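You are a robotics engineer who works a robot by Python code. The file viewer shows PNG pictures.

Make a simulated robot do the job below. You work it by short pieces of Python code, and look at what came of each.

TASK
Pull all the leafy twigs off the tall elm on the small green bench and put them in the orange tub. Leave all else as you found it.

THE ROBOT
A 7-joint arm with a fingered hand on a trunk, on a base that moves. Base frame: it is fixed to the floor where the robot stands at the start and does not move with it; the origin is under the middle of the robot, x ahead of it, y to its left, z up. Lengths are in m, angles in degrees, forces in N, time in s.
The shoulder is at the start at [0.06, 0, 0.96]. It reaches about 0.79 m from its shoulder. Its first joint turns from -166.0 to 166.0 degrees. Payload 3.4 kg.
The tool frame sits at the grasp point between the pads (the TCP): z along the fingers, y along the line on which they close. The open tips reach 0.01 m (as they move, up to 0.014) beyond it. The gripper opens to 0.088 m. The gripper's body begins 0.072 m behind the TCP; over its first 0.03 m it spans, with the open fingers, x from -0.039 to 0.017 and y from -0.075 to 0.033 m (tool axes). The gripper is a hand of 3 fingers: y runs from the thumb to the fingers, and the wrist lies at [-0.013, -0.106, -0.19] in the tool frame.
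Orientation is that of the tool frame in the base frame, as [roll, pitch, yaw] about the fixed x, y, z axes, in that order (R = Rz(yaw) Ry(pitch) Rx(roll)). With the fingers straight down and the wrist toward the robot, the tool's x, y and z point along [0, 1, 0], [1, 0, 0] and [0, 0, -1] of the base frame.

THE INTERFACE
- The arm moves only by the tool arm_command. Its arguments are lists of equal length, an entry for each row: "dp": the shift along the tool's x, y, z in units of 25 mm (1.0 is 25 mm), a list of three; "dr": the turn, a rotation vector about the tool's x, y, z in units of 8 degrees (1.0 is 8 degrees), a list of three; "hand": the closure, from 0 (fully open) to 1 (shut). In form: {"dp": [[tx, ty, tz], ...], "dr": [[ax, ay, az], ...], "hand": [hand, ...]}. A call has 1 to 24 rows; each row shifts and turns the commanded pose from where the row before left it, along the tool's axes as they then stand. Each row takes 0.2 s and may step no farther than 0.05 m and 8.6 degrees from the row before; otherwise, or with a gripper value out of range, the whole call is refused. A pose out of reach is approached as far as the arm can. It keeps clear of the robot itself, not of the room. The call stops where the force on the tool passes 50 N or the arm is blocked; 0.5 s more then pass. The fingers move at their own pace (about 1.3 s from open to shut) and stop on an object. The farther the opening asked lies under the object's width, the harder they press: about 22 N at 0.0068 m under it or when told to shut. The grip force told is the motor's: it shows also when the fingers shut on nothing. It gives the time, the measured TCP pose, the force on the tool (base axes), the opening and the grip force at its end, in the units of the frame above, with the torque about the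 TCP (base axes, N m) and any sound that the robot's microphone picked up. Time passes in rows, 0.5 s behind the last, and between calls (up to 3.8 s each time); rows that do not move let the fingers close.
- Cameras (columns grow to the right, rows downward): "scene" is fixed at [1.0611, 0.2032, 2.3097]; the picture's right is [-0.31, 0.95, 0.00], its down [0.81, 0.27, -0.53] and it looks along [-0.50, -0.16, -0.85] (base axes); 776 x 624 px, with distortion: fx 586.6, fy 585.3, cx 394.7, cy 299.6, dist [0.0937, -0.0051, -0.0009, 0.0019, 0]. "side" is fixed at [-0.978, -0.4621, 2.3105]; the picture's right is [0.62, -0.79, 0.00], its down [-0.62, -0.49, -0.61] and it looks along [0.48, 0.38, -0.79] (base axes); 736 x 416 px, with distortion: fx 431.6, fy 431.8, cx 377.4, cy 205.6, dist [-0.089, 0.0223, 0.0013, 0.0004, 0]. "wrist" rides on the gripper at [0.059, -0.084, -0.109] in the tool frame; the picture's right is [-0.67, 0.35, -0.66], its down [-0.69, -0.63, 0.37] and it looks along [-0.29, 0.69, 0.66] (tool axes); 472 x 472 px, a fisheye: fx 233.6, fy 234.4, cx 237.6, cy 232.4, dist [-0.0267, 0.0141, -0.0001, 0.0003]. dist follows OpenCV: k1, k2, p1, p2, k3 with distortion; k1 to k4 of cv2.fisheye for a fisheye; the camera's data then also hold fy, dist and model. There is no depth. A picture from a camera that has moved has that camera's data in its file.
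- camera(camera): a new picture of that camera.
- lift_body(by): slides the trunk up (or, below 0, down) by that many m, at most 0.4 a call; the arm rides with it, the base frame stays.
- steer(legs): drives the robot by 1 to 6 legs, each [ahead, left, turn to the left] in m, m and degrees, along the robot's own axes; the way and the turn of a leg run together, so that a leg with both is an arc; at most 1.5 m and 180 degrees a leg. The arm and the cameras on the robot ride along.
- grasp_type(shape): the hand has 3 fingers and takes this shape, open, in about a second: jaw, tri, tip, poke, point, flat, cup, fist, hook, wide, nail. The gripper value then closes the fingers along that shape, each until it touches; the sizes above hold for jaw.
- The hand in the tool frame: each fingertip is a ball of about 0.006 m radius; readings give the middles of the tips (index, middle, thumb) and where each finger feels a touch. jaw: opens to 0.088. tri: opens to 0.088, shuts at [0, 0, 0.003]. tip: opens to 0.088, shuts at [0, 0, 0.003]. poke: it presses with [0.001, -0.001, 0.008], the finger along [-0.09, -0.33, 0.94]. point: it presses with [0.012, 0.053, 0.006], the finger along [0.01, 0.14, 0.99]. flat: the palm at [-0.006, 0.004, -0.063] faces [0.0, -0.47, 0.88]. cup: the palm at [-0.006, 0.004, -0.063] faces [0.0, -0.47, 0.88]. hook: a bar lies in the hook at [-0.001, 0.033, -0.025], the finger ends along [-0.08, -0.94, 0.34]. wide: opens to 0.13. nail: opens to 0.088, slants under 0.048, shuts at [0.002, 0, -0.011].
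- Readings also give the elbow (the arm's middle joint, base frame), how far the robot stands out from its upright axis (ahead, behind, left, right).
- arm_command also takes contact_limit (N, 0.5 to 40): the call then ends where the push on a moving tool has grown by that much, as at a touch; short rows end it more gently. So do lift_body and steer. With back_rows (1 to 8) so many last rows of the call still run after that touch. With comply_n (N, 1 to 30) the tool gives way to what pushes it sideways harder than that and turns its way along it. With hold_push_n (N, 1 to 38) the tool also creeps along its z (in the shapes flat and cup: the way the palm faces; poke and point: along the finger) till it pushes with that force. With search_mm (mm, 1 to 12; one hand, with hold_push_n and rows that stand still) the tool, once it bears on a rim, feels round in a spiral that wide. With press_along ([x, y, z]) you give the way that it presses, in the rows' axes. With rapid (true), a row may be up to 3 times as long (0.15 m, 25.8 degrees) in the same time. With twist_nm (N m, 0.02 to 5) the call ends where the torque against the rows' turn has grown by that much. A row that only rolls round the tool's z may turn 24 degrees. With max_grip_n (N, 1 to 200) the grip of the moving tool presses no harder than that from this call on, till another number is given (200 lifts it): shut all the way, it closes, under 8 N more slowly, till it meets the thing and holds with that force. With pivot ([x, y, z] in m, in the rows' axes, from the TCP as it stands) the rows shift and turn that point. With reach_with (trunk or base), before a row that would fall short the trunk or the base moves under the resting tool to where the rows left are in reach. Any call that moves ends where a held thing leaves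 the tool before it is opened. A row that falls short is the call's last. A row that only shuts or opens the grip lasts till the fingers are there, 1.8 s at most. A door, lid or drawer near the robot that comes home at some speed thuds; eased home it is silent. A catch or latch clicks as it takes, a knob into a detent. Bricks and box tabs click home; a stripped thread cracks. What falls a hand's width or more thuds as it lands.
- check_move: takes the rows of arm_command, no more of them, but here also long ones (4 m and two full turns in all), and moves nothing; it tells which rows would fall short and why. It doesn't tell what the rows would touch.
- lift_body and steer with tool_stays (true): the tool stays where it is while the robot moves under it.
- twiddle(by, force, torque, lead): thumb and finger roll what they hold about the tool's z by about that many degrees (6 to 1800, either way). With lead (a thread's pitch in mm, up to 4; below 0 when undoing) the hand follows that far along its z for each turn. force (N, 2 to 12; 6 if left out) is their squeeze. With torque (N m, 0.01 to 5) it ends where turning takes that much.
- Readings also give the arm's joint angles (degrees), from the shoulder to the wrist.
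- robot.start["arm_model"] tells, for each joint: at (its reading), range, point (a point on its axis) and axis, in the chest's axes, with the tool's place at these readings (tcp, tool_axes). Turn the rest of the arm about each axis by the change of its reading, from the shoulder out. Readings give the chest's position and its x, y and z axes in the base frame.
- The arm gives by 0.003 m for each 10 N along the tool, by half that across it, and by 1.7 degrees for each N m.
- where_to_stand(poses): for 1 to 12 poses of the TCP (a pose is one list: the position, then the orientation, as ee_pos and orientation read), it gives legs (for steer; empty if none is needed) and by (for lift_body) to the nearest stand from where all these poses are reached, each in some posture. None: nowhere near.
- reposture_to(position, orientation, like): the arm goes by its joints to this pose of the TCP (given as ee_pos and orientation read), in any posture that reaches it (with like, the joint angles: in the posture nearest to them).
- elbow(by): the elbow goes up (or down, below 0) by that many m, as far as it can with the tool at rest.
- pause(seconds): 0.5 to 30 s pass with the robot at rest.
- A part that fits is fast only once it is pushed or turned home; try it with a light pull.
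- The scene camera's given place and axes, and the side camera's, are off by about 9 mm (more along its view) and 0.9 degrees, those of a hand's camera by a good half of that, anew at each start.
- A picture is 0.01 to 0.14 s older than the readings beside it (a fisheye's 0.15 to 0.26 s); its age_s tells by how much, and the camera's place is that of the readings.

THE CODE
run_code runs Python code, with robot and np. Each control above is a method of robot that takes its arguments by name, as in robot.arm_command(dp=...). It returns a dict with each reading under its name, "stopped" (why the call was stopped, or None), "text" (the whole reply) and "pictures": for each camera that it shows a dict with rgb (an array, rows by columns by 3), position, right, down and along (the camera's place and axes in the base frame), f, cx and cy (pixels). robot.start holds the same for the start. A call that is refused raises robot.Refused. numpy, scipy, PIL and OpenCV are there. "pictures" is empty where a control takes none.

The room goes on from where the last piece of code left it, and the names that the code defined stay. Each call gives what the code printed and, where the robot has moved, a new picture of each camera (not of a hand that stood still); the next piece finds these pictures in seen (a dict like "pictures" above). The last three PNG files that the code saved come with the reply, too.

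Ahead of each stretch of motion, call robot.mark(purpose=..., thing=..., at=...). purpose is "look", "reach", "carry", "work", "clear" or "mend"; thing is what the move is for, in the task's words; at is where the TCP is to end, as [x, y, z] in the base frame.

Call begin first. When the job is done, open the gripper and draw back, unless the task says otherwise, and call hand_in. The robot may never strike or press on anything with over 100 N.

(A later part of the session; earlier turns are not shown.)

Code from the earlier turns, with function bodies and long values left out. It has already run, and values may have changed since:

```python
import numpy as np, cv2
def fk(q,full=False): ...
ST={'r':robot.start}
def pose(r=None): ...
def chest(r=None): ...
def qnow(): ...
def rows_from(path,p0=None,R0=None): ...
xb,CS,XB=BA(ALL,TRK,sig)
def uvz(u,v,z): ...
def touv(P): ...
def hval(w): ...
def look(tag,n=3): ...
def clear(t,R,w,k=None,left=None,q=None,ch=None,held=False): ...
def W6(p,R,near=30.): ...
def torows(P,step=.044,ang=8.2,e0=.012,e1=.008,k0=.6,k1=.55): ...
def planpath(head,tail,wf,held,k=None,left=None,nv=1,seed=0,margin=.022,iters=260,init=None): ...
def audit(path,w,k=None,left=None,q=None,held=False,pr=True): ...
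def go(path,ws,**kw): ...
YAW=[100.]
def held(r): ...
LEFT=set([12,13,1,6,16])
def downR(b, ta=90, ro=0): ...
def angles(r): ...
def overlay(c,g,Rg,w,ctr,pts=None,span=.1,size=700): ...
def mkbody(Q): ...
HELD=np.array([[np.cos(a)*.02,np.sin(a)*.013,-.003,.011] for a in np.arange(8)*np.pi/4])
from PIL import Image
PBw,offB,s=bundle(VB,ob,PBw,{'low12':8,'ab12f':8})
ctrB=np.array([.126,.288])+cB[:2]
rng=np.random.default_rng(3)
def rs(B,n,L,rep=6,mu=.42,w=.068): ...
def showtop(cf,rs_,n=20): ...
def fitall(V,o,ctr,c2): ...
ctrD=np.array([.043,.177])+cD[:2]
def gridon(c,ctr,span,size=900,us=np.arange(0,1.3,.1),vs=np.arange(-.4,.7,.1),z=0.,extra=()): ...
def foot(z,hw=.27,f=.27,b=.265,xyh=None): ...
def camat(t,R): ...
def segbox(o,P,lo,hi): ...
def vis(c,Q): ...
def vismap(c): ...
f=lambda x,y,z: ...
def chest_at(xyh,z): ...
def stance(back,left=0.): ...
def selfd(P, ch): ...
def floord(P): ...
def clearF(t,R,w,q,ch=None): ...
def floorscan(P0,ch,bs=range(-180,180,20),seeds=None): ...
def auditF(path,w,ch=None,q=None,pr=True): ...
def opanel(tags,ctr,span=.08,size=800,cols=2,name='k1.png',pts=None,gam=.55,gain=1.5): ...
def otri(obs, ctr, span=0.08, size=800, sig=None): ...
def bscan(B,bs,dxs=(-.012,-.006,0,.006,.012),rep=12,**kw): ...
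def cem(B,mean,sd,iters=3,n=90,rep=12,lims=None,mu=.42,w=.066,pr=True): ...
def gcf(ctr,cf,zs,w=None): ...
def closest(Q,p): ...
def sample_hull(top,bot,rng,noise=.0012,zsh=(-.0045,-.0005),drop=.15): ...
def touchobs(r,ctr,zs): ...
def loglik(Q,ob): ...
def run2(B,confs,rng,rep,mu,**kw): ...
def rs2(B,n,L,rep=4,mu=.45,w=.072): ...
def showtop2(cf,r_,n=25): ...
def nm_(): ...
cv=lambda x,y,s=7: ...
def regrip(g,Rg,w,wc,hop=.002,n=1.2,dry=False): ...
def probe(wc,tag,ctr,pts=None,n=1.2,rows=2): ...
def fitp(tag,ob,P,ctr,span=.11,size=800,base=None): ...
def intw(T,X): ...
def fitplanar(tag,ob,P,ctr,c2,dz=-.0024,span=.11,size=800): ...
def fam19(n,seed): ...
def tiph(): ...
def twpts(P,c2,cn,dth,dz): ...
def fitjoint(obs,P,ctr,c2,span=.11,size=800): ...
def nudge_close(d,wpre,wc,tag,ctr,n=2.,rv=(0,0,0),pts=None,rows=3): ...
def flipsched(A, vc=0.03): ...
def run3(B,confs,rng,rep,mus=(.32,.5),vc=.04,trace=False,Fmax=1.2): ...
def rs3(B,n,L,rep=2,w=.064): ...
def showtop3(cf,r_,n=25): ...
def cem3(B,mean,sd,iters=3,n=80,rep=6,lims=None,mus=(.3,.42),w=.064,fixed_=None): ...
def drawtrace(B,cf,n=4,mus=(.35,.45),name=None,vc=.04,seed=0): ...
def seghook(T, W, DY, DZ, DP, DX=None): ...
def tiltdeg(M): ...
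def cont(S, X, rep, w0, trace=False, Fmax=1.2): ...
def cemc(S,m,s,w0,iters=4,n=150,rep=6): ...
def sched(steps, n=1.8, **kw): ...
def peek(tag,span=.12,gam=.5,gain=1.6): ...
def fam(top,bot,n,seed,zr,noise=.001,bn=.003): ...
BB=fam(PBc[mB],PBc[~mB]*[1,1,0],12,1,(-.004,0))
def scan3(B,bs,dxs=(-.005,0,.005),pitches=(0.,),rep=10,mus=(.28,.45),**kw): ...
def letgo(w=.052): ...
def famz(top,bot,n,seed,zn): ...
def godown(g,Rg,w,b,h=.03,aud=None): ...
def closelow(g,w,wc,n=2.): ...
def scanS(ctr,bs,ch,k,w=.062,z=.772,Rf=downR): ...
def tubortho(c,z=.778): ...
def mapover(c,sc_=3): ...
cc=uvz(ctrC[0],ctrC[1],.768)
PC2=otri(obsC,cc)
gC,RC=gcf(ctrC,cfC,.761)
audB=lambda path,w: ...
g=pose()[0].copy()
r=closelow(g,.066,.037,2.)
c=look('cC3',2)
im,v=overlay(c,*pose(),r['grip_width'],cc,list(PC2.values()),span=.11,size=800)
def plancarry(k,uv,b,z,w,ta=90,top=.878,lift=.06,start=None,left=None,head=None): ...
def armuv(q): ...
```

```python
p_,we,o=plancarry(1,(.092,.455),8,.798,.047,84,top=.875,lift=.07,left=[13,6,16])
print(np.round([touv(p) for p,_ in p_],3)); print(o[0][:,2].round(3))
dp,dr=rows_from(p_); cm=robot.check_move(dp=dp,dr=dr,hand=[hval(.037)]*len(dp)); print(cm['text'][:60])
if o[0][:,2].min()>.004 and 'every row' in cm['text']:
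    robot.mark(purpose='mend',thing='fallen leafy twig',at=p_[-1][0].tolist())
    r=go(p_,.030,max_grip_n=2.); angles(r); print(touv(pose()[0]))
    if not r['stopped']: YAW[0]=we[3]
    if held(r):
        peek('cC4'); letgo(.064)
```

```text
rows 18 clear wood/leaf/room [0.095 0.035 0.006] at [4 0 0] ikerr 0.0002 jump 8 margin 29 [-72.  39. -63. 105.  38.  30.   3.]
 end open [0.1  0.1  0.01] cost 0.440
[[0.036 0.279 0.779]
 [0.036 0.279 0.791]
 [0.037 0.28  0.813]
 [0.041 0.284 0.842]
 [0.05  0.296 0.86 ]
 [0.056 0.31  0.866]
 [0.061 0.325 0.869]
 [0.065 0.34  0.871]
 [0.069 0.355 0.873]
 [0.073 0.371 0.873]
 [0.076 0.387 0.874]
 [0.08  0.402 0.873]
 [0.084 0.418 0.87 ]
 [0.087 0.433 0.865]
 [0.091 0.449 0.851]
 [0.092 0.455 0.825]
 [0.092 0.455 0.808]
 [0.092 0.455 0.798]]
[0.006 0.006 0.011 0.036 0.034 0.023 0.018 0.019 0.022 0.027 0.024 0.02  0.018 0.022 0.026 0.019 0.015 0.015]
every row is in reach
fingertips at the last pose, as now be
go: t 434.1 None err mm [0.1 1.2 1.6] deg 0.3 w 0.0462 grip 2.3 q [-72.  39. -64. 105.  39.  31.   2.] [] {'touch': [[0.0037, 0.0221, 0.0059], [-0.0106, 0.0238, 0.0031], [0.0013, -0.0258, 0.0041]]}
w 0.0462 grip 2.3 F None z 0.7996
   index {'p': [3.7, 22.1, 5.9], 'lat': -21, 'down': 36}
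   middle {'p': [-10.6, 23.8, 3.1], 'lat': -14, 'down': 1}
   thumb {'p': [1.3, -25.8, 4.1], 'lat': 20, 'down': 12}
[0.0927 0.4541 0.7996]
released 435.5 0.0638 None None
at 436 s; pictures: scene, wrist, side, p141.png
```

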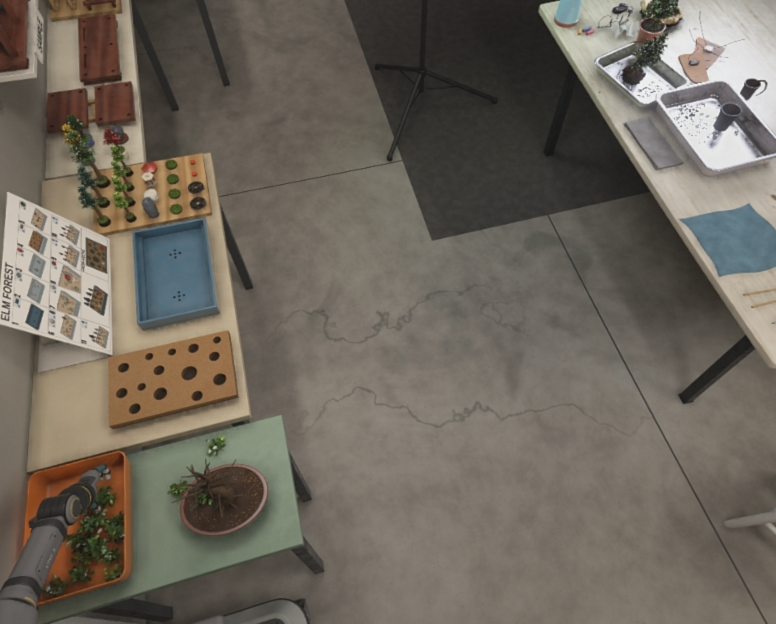

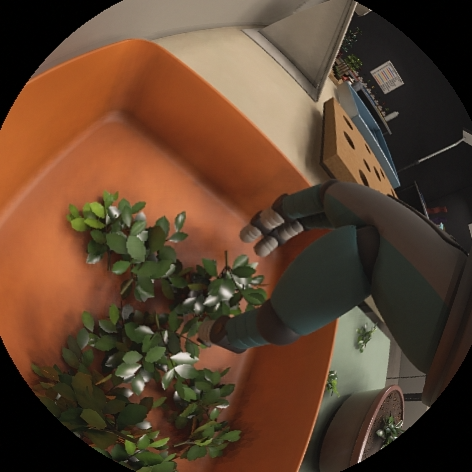

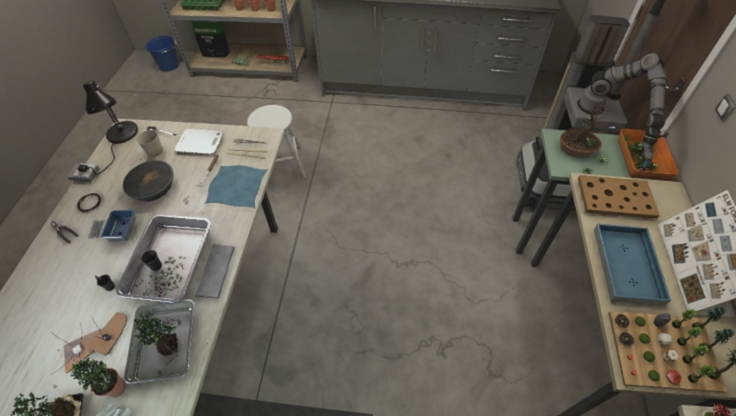

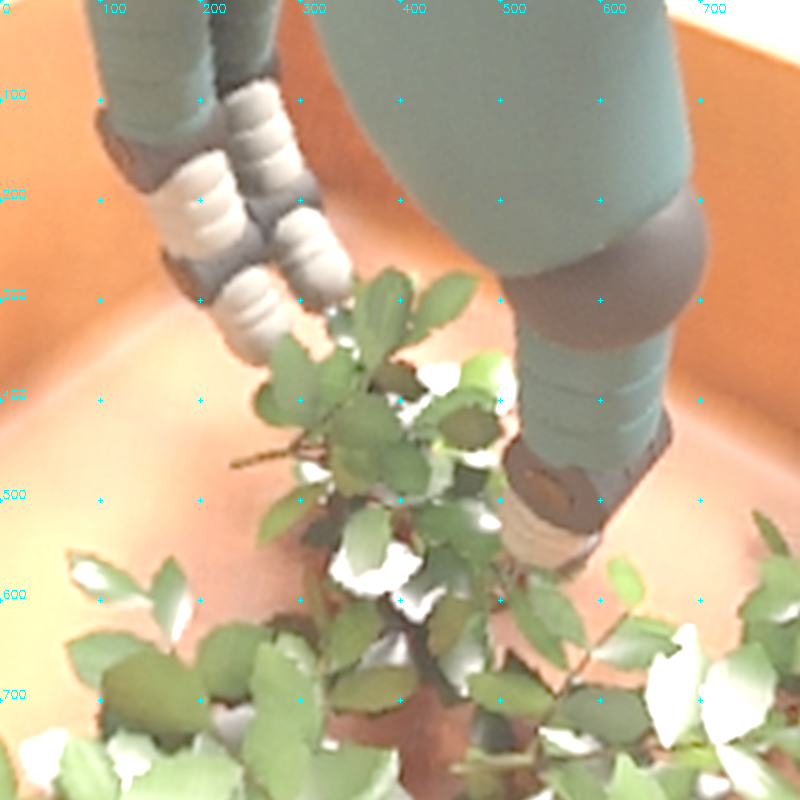

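```python
LEFT.discard(1) if isinstance(LEFT,set) else LEFT.remove(1)
c=look('relC',3)
def visible(ctr,minz=0.0):
    out=[]
    for c in CS:
        if c.get('tag') is None: continue
        try:
            d=np.array(c['position'])-ctr; dist=np.linalg.norm(d); ca=-d@np.array(c['along'])/dist
            if dist<.36 and ca>.35: out.append((c['tag'],round(dist,2),(touv(np.array(c['position']))-touv(ctr)).round(2).tolist()))
        except Exception as e: pass
    return out
cB=uvz(ctrB[0],ctrB[1],.768); cD=uvz(ctrD[0],ctrD[1],.768)
print(visible(cB)[-26:])
opanel(['ab12b','ab12c','ab12d','ab12e','ab12g','lift12','ab12f','cC1','cC2'],cB,span=.09,size=600,cols=3,name=nm_(),pts=PBw)
```

```text
[('ab12', np.float64(0.21), [0.07, 0.13, 0.15]), ('slip12', np.float64(0.19), [0.07, 0.13, 0.12]), ('ab12b', np.float64(0.2), [0.08, 0.13, 0.13]), ('hold12', np.float64(0.19), [0.08, 0.13, 0.11]), ('ab12c', np.float64(0.2), [0.08, 0.13, 0.13]), ('ab12d', np.float64(0.21), [0.12, 0.11, 0.13]), ('at12n', np.float64(0.19), [0.12, 0.11, 0.1]), ('lift12', np.float64(0.23), [0.12, 0.11, 0.16]), ('ab12e', np.float64(0.18), [-0.05, 0.09, 0.15]), ('low12', np.float64(0.14), [-0.04, 0.09, 0.1]), ('ab12f', np.float64(0.18), [-0.04, 0.09, 0.15]), ('ab12f2', np.float64(0.18), [-0.04, 0.09, 0.15]), ('ab12g', np.float64(0.23), [0.16, 0.08, 0.14]), ('slip12b', np.float64(0.22), [0.16, 0.1, 0.11]), ('pre12v', np.float64(0.2), [0.03, 0.1, 0.17]), ('slip12c', np.float64(0.19), [0.04, 0.11, 0.15]), ('pre12w', np.float64(0.23), [0.09, 0.16, 0.13]), ('rel12', np.float64(0.32), [0.02, 0.29, 0.15]), ('drop0', np.float64(0.33), [0.1, 0.21, 0.23]), ('drop0b', np.float64(0.33), [0.1, 0.21, 0.23]), ('s0', np.float64(0.33), [0.1, 0.21, 0.23]), ('cC1', np.float64(0.23), [-0.16, 0.07, 0.15]), ('cC2', np.float64(0.2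), [-0.16, 0.06, 0.11]), ('cC3', np.float64(0.2), [-0.16, 0.06, 0.11]), ('cC4', np.float64(0.28), [0.02, 0.24, 0.14]), ('relC', np.float64(0.28), [0.02, 0.24, 0.14])]
at 436 s; pictures: p142.png
```

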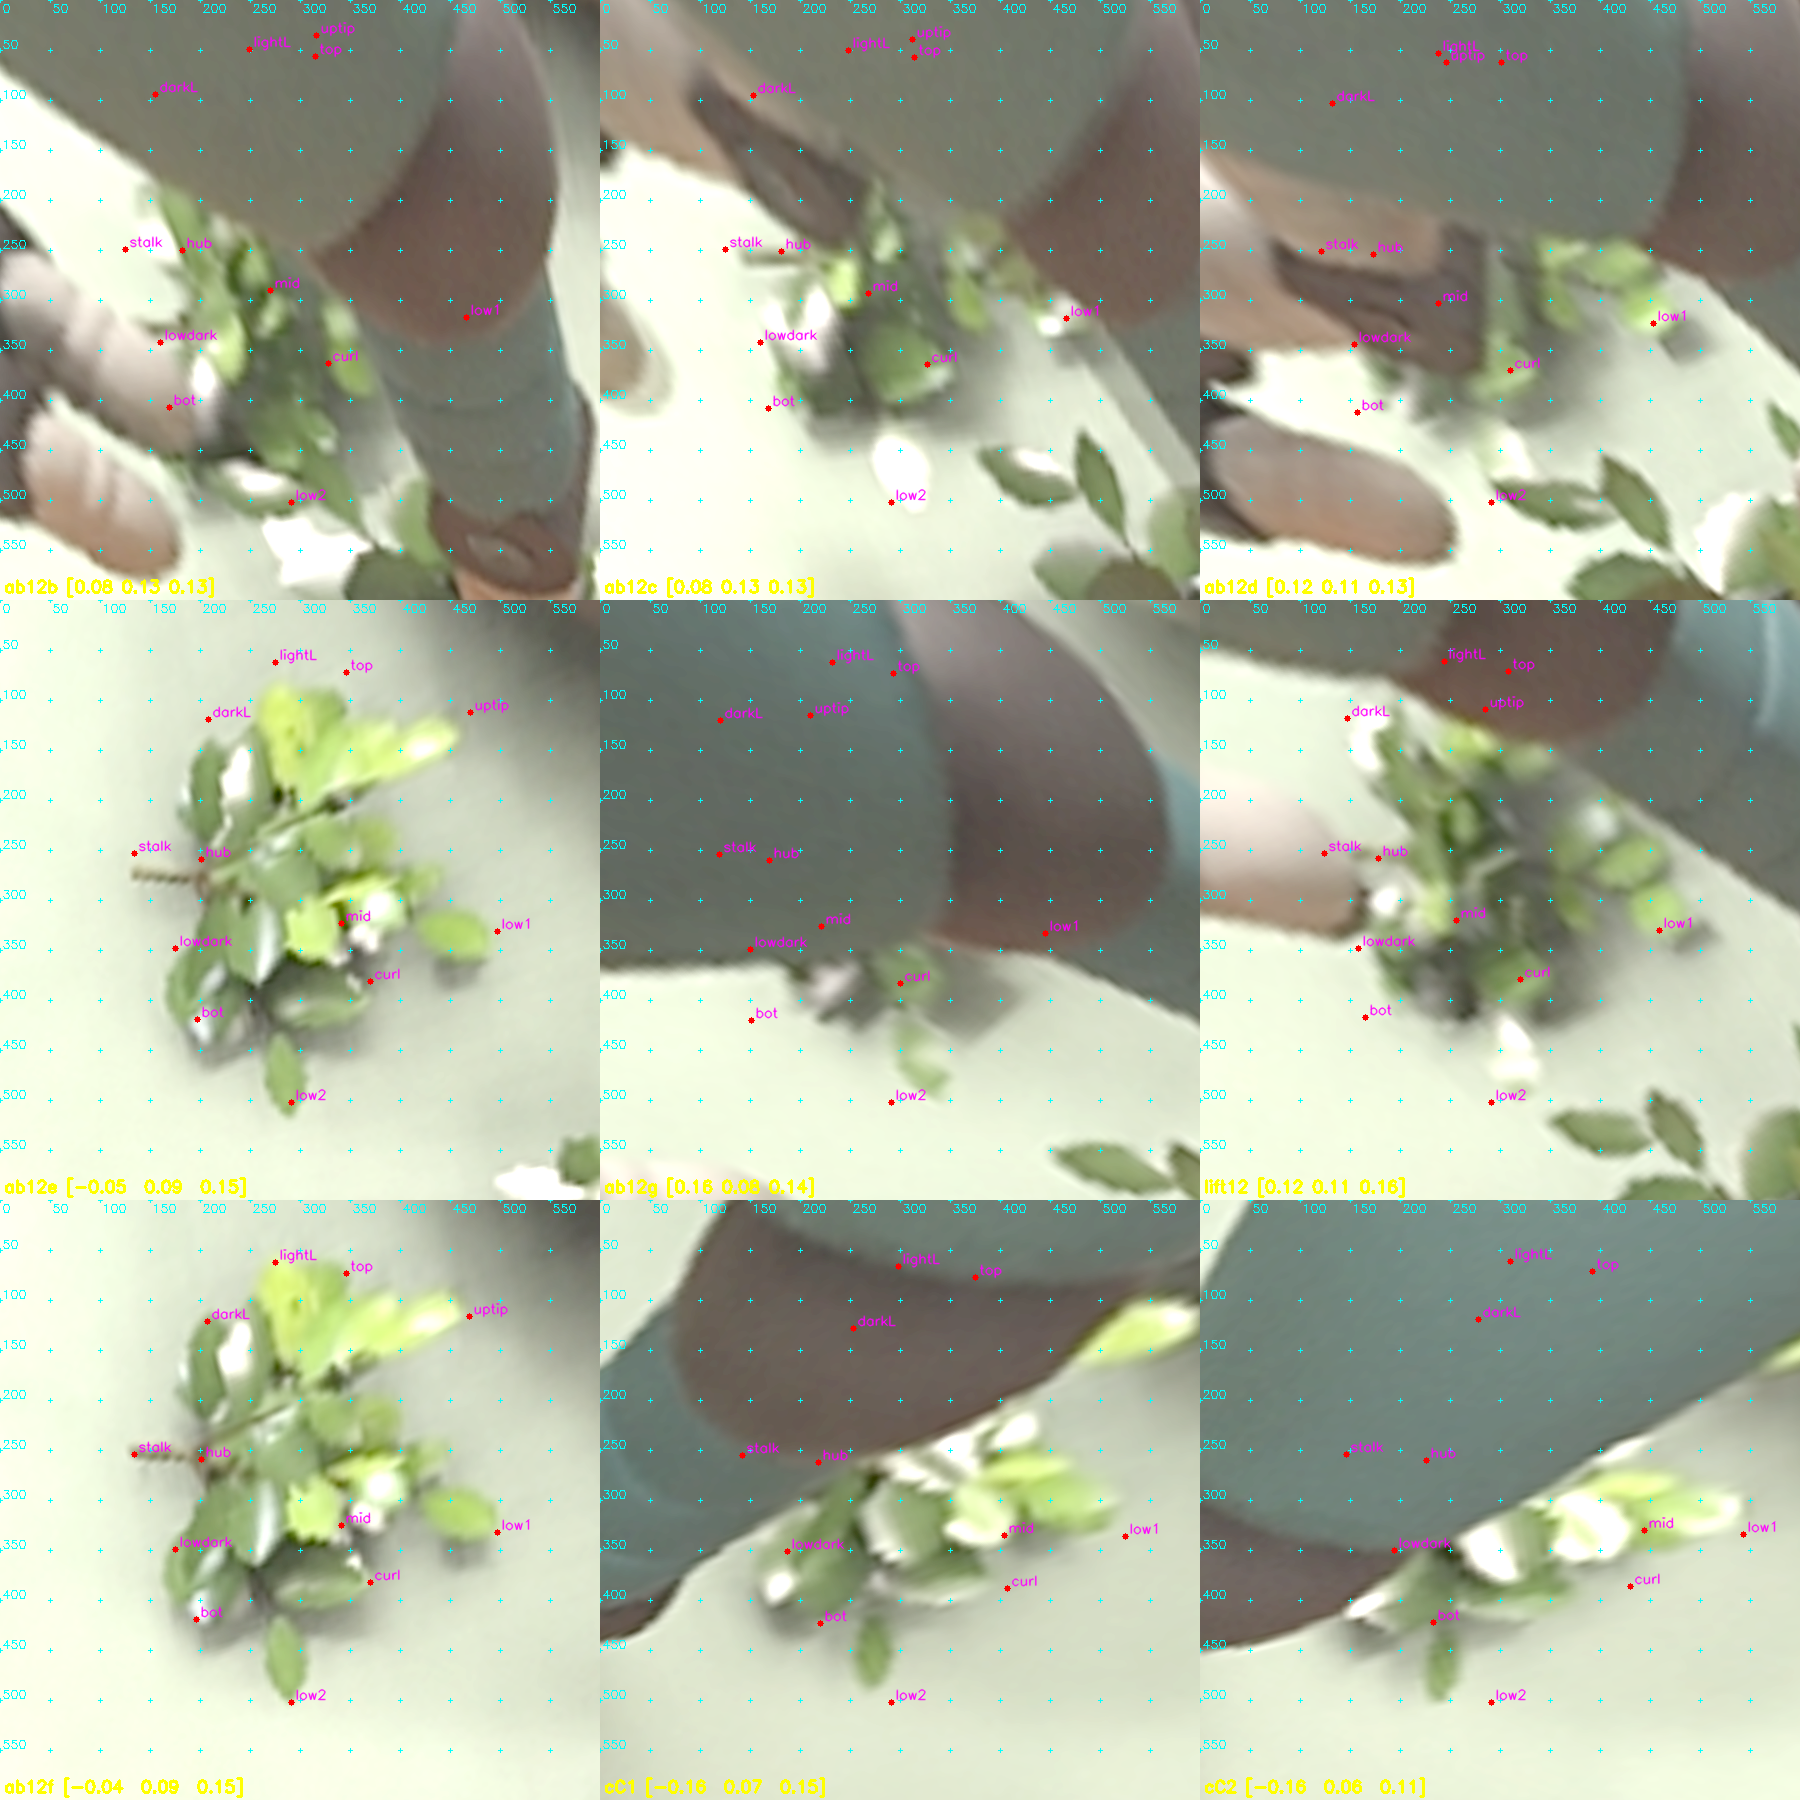

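```python
print({k:((touv(p)-[ctrB[0],ctrB[1],.761])*1000).round(1).tolist() for k,p in PBw.items()})
opanel(['ab12f','low12','pre12v','lift12'],cB,span=.09,size=900,cols=2,name=nm_(),gam=.7,gain=1.25)
opanel(['cC1','cC2','slip12c','pre12w'],cB,span=.09,size=900,cols=2,name=nm_(),gam=.7,gain=1.25)
```

```text
{'stalk': [-25.0, -5.9, 8.5], 'hub': [-15.4, -4.0, 10.1], 'low1': [27.1, 7.8, 12.1], 'low2': [-1.3, 30.4, 7.0], 'uptip': [15.0, -10.2, 29.0], 'lightL': [-4.9, -32.1, 11.2], 'darkL': [-15.5, -20.5, 15.2], 'lowdark': [-19.1, 8.7, 9.4], 'bot': [-16.3, 20.1, 11.4], 'mid': [2.4, 10.2, 18.0], 'curl': [8.1, 15.9, 13.7], 'top': [5.2, -29.7, 12.2]}
at 436 s; pictures: p143.png, p144.png
```

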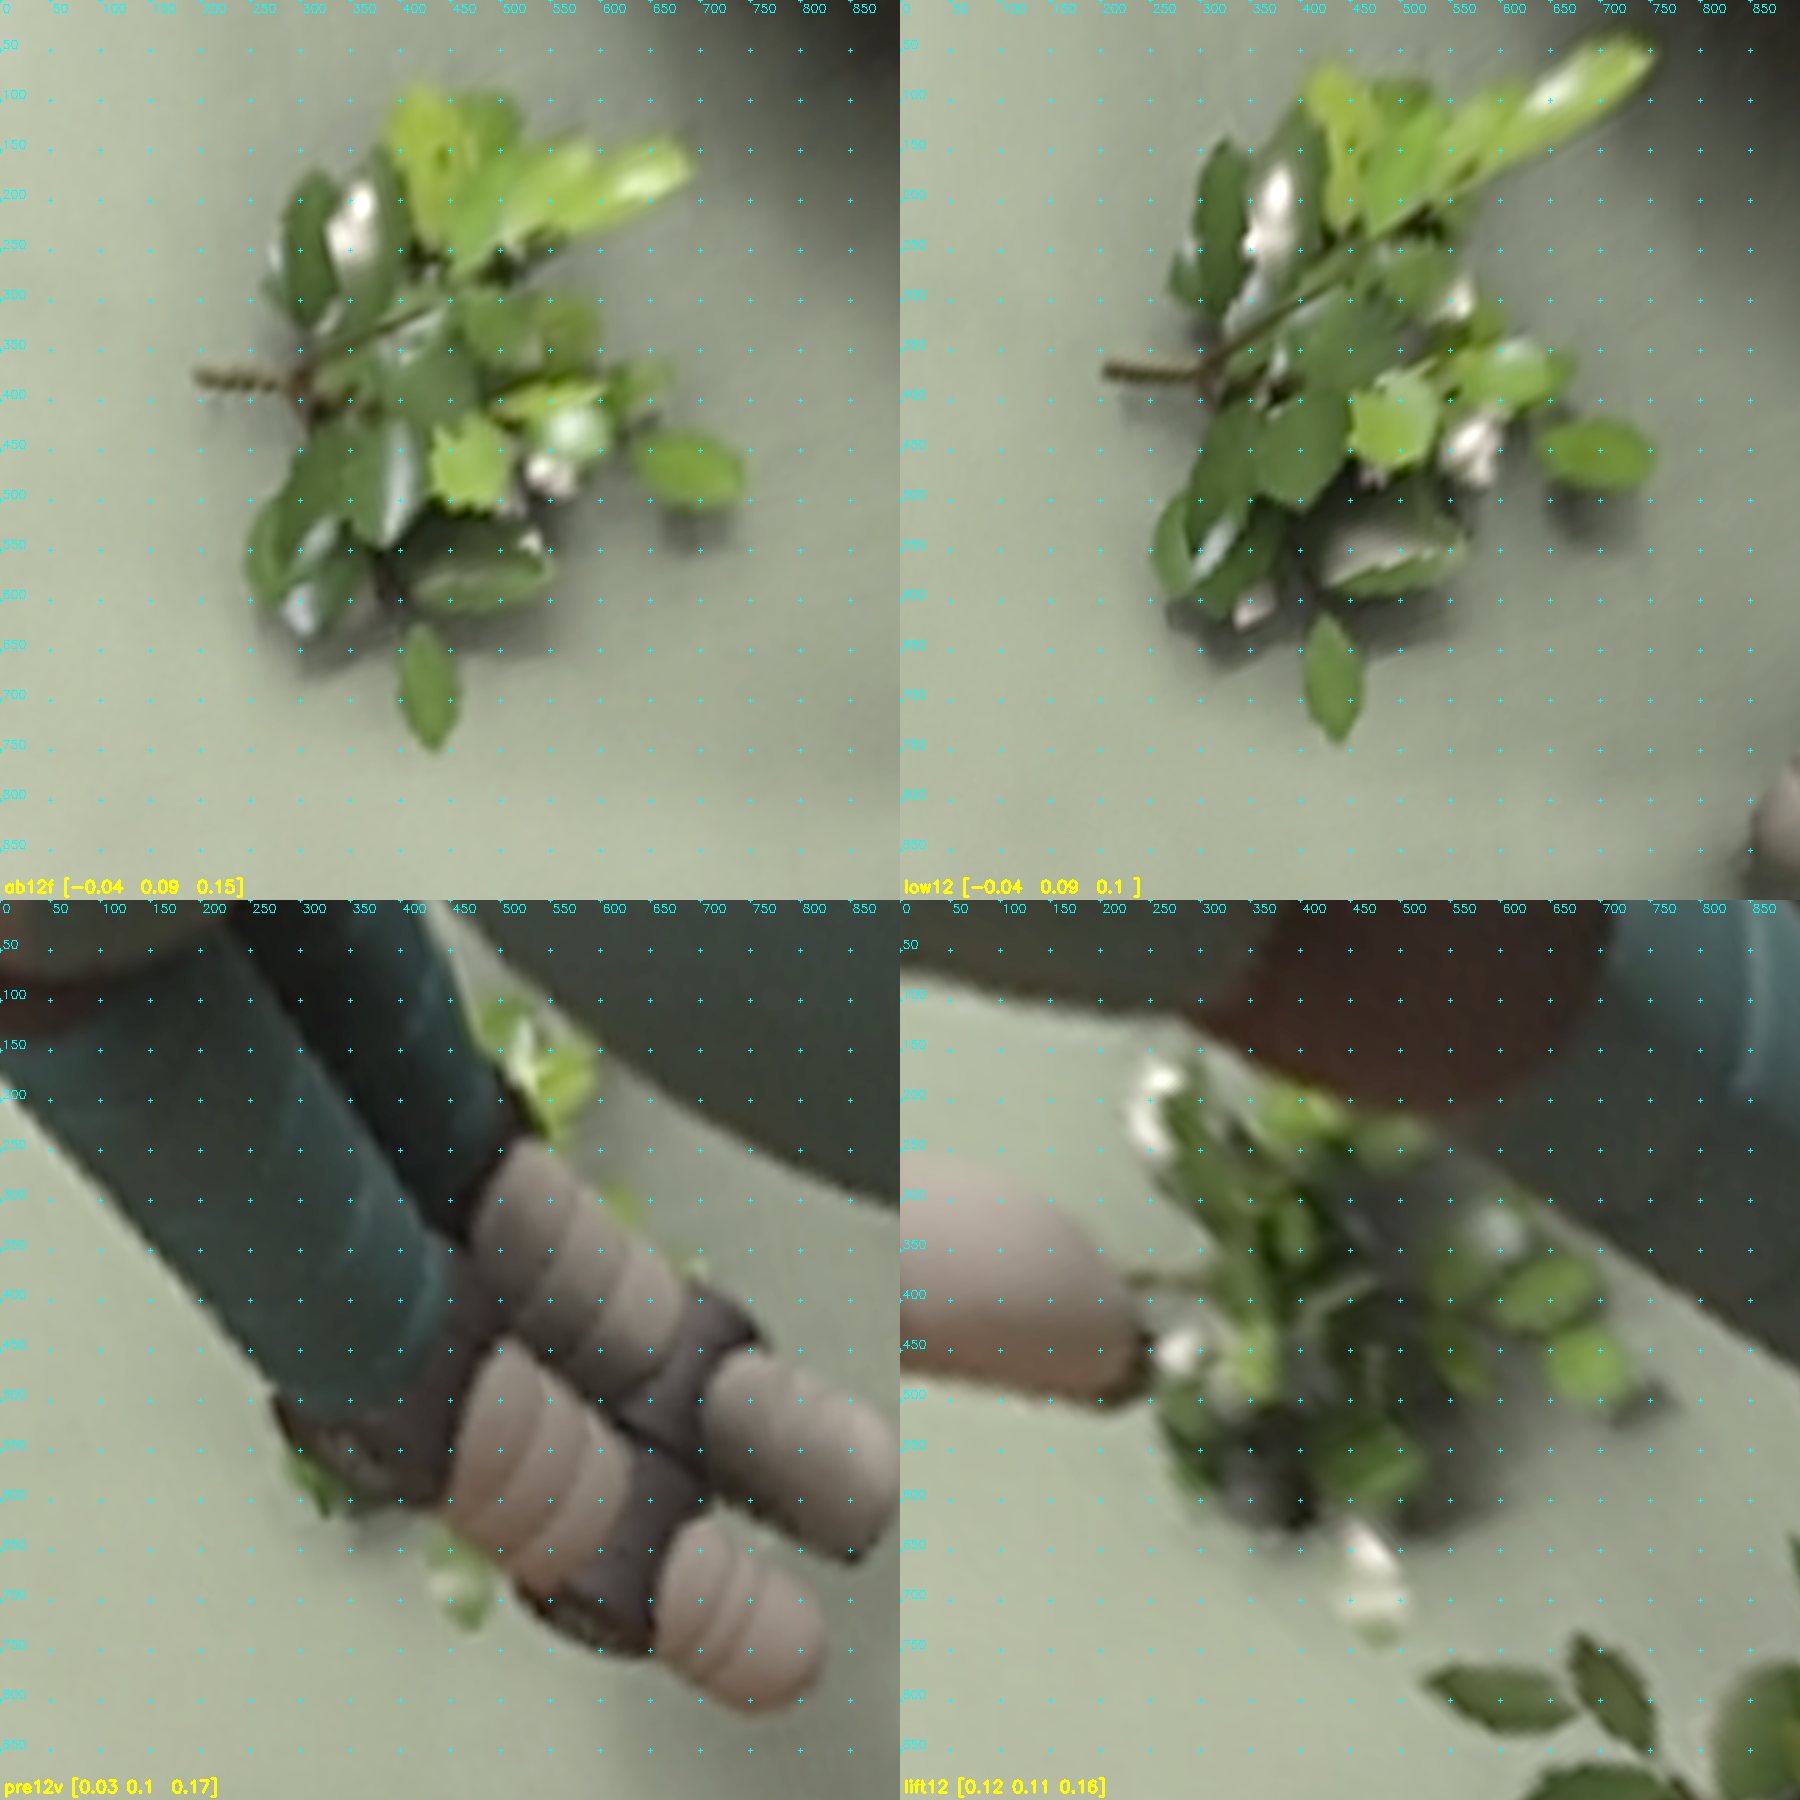

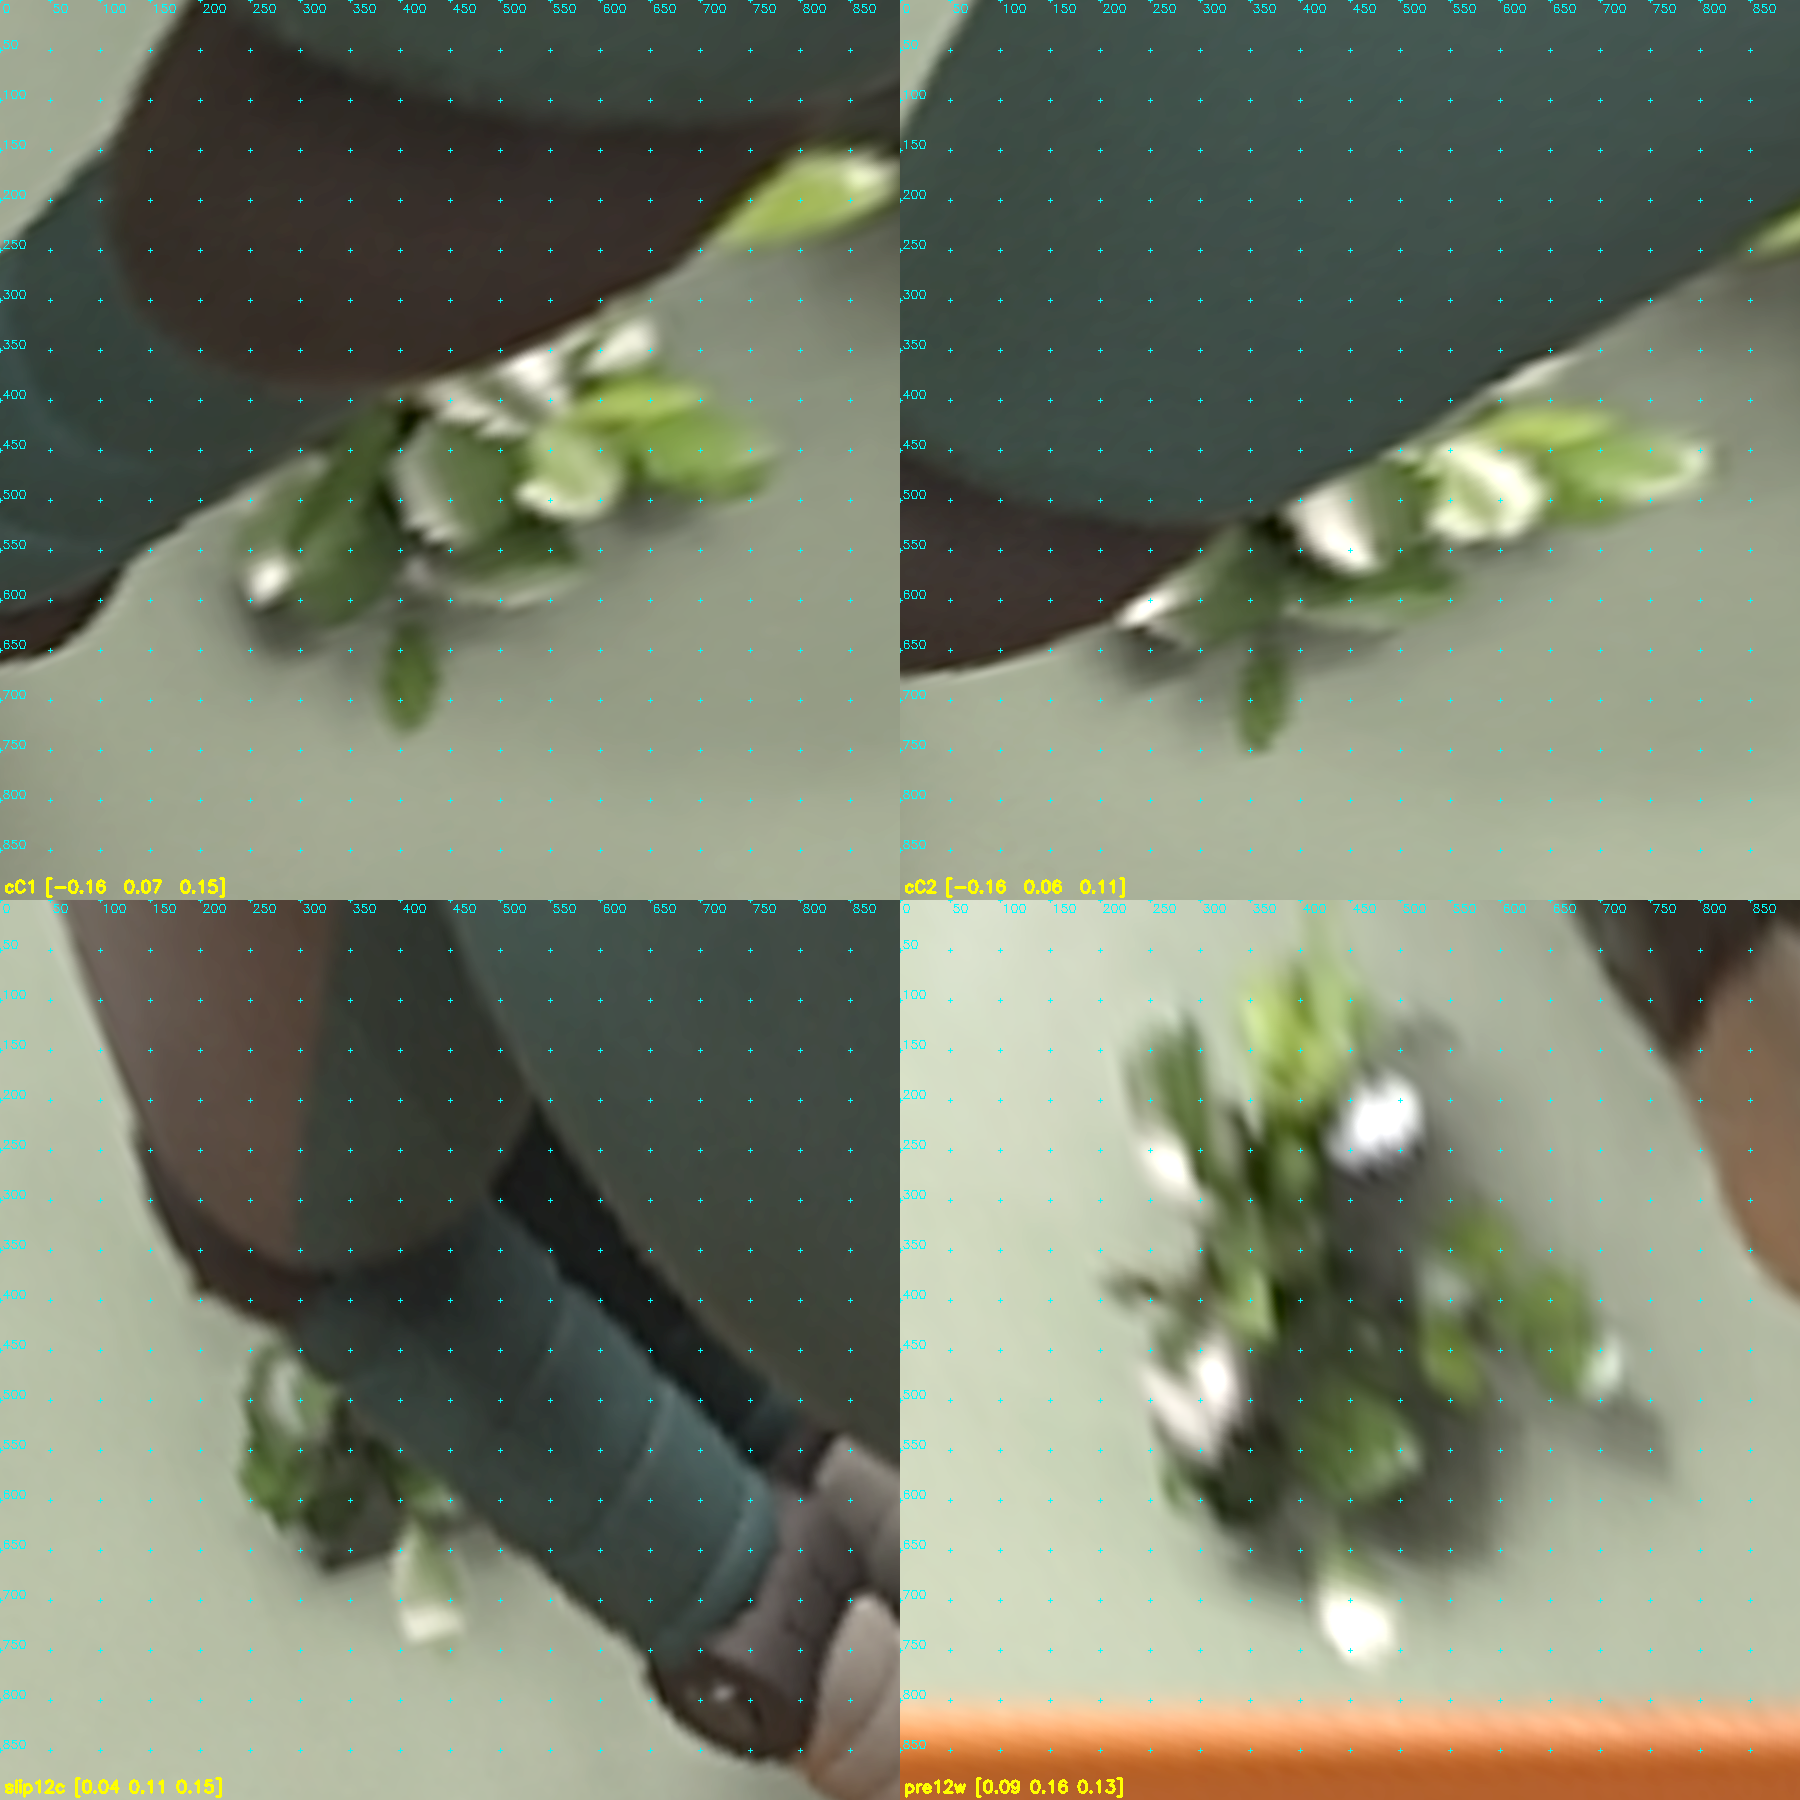

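```python
obsB={'ab12f':dict(stalk=(195,377),low1=(745,480),low2=(433,752),uptip=(692,160),lightL=(410,88),darkL=(318,172),lowdark=(265,600),bot=(300,635),mid=(490,505),curl=(552,570),top=(510,105),midw=(372,545),hi2=(605,388),d2=(375,150),l3=(265,290),up2=(590,142),lo3=(600,320,10),lo4=(665,370,10)),
'low12':dict(stalk=(203,372),low1=(755,465),low2=(437,745),uptip=(750,45),lightL=(425,67),darkL=(325,140),lowdark=(280,605),bot=(315,615),curl=(568,548),top=(525,85),midw=(400,510),mid=(510,460),d2=(395,110),l3=(272,280),up2=(620,88),lo3=(600,310,10),lo4=(675,355,10)),
'lift12':dict(stalk=(225,380),low1=(720,485),low2=(480,745),darkL=(255,160),curl=(520,570),lowdark=(275,560,14),mid=(365,485),lo3=(625,320,12),lo4=(695,365,12)),
'cC1':dict(low2=(408,733),curl=(580,562),lowdark=(255,605),bot=(320,625),midw=(450,545),mid=(600,510),uptip=(910,165),low1=(770,480),hi2=(705,395)),
'cC2':dict(low2=(355,752),curl=(560,590),lowdark=(220,628),midw=(465,568),mid=(610,535),hi2=(720,420)),
'pre12w':dict(stalk=(205,385),low1=(715,480),low2=(465,768),curl=(520,545),darkL=(240,130,12),lightL=(360,70,12),uptip=(415,20,20),l3=(240,250,12),top=(460,80,14))}
PB2=otri(obsB,cB,span=.09,size=900,sig={'cC2':25,'cC1':15,'lift12':15})
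```

```text
bot [-15.1  18.6   8.5] {'ab12f': [2, -3], 'low12': [-3, 3], 'cC1': [1, 0]}
curl [ 9.2 13.   9.9] {'ab12f': [0, -2], 'low12': [-2, 3], 'lift12': [4, -7], 'cC1': [2, 1], 'cC2': [0, 0], 'pre12w': [-5, 3]}
d2 [ -9.3 -23.9  14.9] {'ab12f': [1, 0], 'low12': [-1, 0]}
darkL [-14.7 -23.8  12.7] {'ab12f': [-4, -2], 'low12': [3, -1], 'lift12': [-1, 4], 'pre12w': [5, -2]}
hi2 [11.5  0.4 17.2] {'ab12f': [1, 4], 'cC1': [-4, 1], 'cC2': [2, -5]}
l3 [-18.9 -15.    8.8] {'ab12f': [-1, 1], 'low12': [2, -6], 'pre12w': [-3, 27]}
lightL [ -4.9 -33.2  10.7] {'ab12f': [0, 3], 'low12': [-2, -1], 'pre12w': [4, -7]}
lo3 [ 15.7 -15.    4.8] {'ab12f': [-2, -2], 'low12': [3, 4], 'lift12': [-1, -4]}
lo4 [ 22.8 -10.1   5. ] {'ab12f': [3, -4], 'low12': [-1, 6], 'lift12': [-2, -1]}
low1 [28.3  4.5  9.2] {'ab12f': [-2, 6], 'low12': [2, 5], 'lift12': [3, -3], 'cC1': [-2, 0], 'pre12w': [-1, -10]}
low2 [-0.5 27.6  2.9] {'ab12f': [0, -6], 'low12': [0, -2], 'lift12': [-1, 1], 'cC1': [0, -1], 'cC2': [0, 9], 'pre12w': [2, 1]}
lowdark [-18.2  14.8   5.6] {'ab12f': [0, 9], 'low12': [-7, -4], 'lift12': [8, 47], 'cC1': [6, -7], 'cC2': [-1, -1]}
mid [ 0.3 11.3 18.1] {'ab12f': [-1, -2], 'low12': [4, 2], 'lift12': [-1, 8], 'cC1': [-9, -1], 'cC2': [4, -5]}
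midw [-9.6 13.7 15.8] {'ab12f': [3, -2], 'low12': [-6, 0], 'cC1': [6, 0], 'cC2': [-3, 2]}
stalk [-25.1  -8.8   5.1] {'ab12f': [1, 1], 'low12': [1, 0], 'lift12': [-6, -5], 'pre12w': [4, 3]}
top [  4.8 -31.5  10.8] {'ab12f': [0, 2], 'low12': [-1, -2], 'pre12w': [3, -1]}
up2 [  9.7 -22.1  18.1] {'ab12f': [1, 0], 'low12': [0, 0]}
uptip [ 14.  -12.2  29.1] {'ab12f': [-1, -6], 'low12': [4, 1], 'cC1': [-4, 11], 'pre12w': [1, -46]}
{'ab12f': [-1.0, 4.0], 'low12': [9.0, -7.0], 'lift12': [3.0, 0.0], 'cC1': [7.0, -6.0], 'cC2': [-30.0, 23.0], 'pre12w': [-8.0, 1.0]}
at 436 s; pictures: none, as the robot has not moved
```

```python
def fam2(top,bot,n,seed,zr,noise=.001,bn=.003,blunt=(.0,.003)):
    rg_=np.random.default_rng(seed); out=[]
    for i in range(n):
        T=top+rg_.normal(size=top.shape)*noise; T[:,2]=np.maximum(T[:,2]+rg_.uniform(*zr),0); c=T.mean(0); bl=rg_.uniform(*blunt)
        d=T-c; d/=np.linalg.norm(d,axis=1)[:,None]; e=np.cross(d,rg_.normal(size=T.shape)); e/=np.linalg.norm(e,axis=1)[:,None]
        X=np.vstack([T,T-d*.003+e*(bl+.001),T-d*.003-e*(bl+.001)]); X[:,2]=np.maximum(X[:,2],0)
        out.append(mkbody(np.vstack([X,bot+np.c_[rg_.normal(size=(len(bot),2))*bn,np.zeros(len(bot))]])*[1,-1,1]))
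    return out
topB=np.array([touv(p)-[ctrB[0],ctrB[1],.761] for p in PB2.values()])
botB=np.array([[-.008,-.004,0],[0,.012,0],[.01,-.004,0]])
BB2=fam2(topB,botB,12,3,(-.003,.0005))
bs=list(range(15,196,15))
A1=scan3(BB2,bs,dxs=(-.01,-.005,0,.005,.01),pitches=(0.,),rep=12,up=.0015,dz=0.,w=.07)
A2=scan3(BB2,bs,dxs=(-.01,-.005,0,.005,.01),pitches=(0.,),rep=12,up=.0015,dz=.015,w1=.036,w2=.028,w=.07)
for b,a1,a2 in zip(bs,A1,A2): print(b,a1.round(1),a2.round(1))
```

```text
15 [0.  0.1 0.1 0.  0. ] [0.1 0.3 0.4 0.2 0. ]
30 [0.3 0.2 0.  0.  0. ] [0.8 0.7 0.5 0.4 0. ]
45 [0.1 0.2 0.1 0.1 0. ] [0.8 0.7 0.7 0.2 0.1]
60 [0.  0.  0.1 0.2 0.1] [0.6 0.8 0.8 0.3 0.1]
75 [0.  0.  0.  0.2 0. ] [0.3 0.7 0.6 0.3 0.1]
90 [0.  0.  0.1 0.  0. ] [0.1 0.1 0.4 0.2 0. ]
105 [0.  0.  0.1 0.2 0.1] [0.  0.  0.1 0.4 0.1]
120 [0.  0.2 0.4 0.2 0.1] [0.2 0.  0.4 0.3 0. ]
135 [0.  0.3 0.6 0.1 0. ] [0.2 0.5 0.4 0.2 0. ]
150 [0.1 0.2 0.2 0.2 0. ] [0.1 0.3 0.4 0.2 0.1]
165 [0.  0.1 0.2 0.2 0.1] [0.2 0.2 0.3 0.2 0.1]
180 [0.  0.1 0.  0.2 0.1] [0.1 0.3 0.4 0.6 0.4]
195 [0.  0.  0.1 0.1 0.2] [0.  0.  0.4 0.2 0.7]
at 436 s; pictures: none, as the robot has not moved
```

```python
cfB=cem3(BB2,dict(b=50,dx=-.005,pitch=0,up=.0015,w1=.036,w2=.028,dz=.015,sy=0.,dp=0.),dict(b=12,dx=.004,pitch=3,up=.0008,w1=.004,w2=.005,dz=.004,sy=.003,dp=5),iters=5,n=80,rep=8,lims=dict(b=(25,70),up=(.001,.02)),w=.07)
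print(cfB)
for cf in [cfB,{**cfB,'dp':0.,'sy':0.}]:
    print((run3(BB2,[cf]*3,rng,12,(.28,.45))>0).mean(),(run3(BB,[cf]*3,rng,12,(.28,.45))>0).mean())
drawtrace(BB2,cfB,n=3)
```

```text
0 mean 0.28 elite 0.66 {'b': (51.5, 9.5), 'dx': (-6.5, 3.6), 'pitch': (-0.6, 1.9), 'up': (1.4, 0.6), 'w1': (36.5, 3.4), 'w2': (24.4, 4.4), 'dz': (16.3, 3.4), 'sy': (0.4, 3.0), 'dp': (-1.5, 4.6)}
1 mean 0.44 elite 0.77 {'b': (50.9, 10.0), 'dx': (-7.3, 2.5), 'pitch': (-0.7, 1.3), 'up': (1.3, 0.4), 'w1': (35.7, 3.0), 'w2': (23.7, 3.6), 'dz': (17.0, 2.8), 'sy': (-0.0, 3.4), 'dp': (-1.4, 4.9)}
2 mean 0.53 elite 0.80 {'b': (50.6, 8.7), 'dx': (-6.9, 2.2), 'pitch': (-0.4, 1.0), 'up': (1.3, 0.4), 'w1': (35.5, 2.7), 'w2': (23.7, 3.5), 'dz': (16.1, 2.2), 'sy': (1.5, 3.2), 'dp': (-1.5, 4.3)}
3 mean 0.57 elite 0.79 {'b': (46.2, 9.6), 'dx': (-5.6, 2.2), 'pitch': (-0.5, 0.8), 'up': (1.2, 0.3), 'w1': (34.3, 2.5), 'w2': (24.5, 3.3), 'dz': (16.7, 1.9), 'sy': (2.7, 3.0), 'dp': (-2.5, 4.4)}
4 mean 0.63 elite 0.84 {'b': (46.4, 8.6), 'dx': (-5.9, 2.1), 'pitch': (-0.1, 0.6), 'up': (1.2, 0.2), 'w1': (35.3, 2.1), 'w2': (24.9, 2.8), 'dz': (17.3, 1.6), 'sy': (3.0, 3.2), 'dp': (-3.7, 5.0)}
{'dy': 0.0, 'tilt': 0.0, 'pitch': -0.14983385285737733, 'up': 0.0011775311073057226, 'w': 0.07, 'b': 46.39130026015328, 'dx': -0.00590877645623069, 'w1': 0.03526303195252338, 'w2': 0.024903889564296566, 'dz': 0.0172691034320599, 'sy': 0.0029643308649979065, 'dp': -3.6589442413498645}
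0.7222222222222222 0.8888888888888888
0.6666666666666666 0.9444444444444444
at 436 s; pictures: p145.png
```

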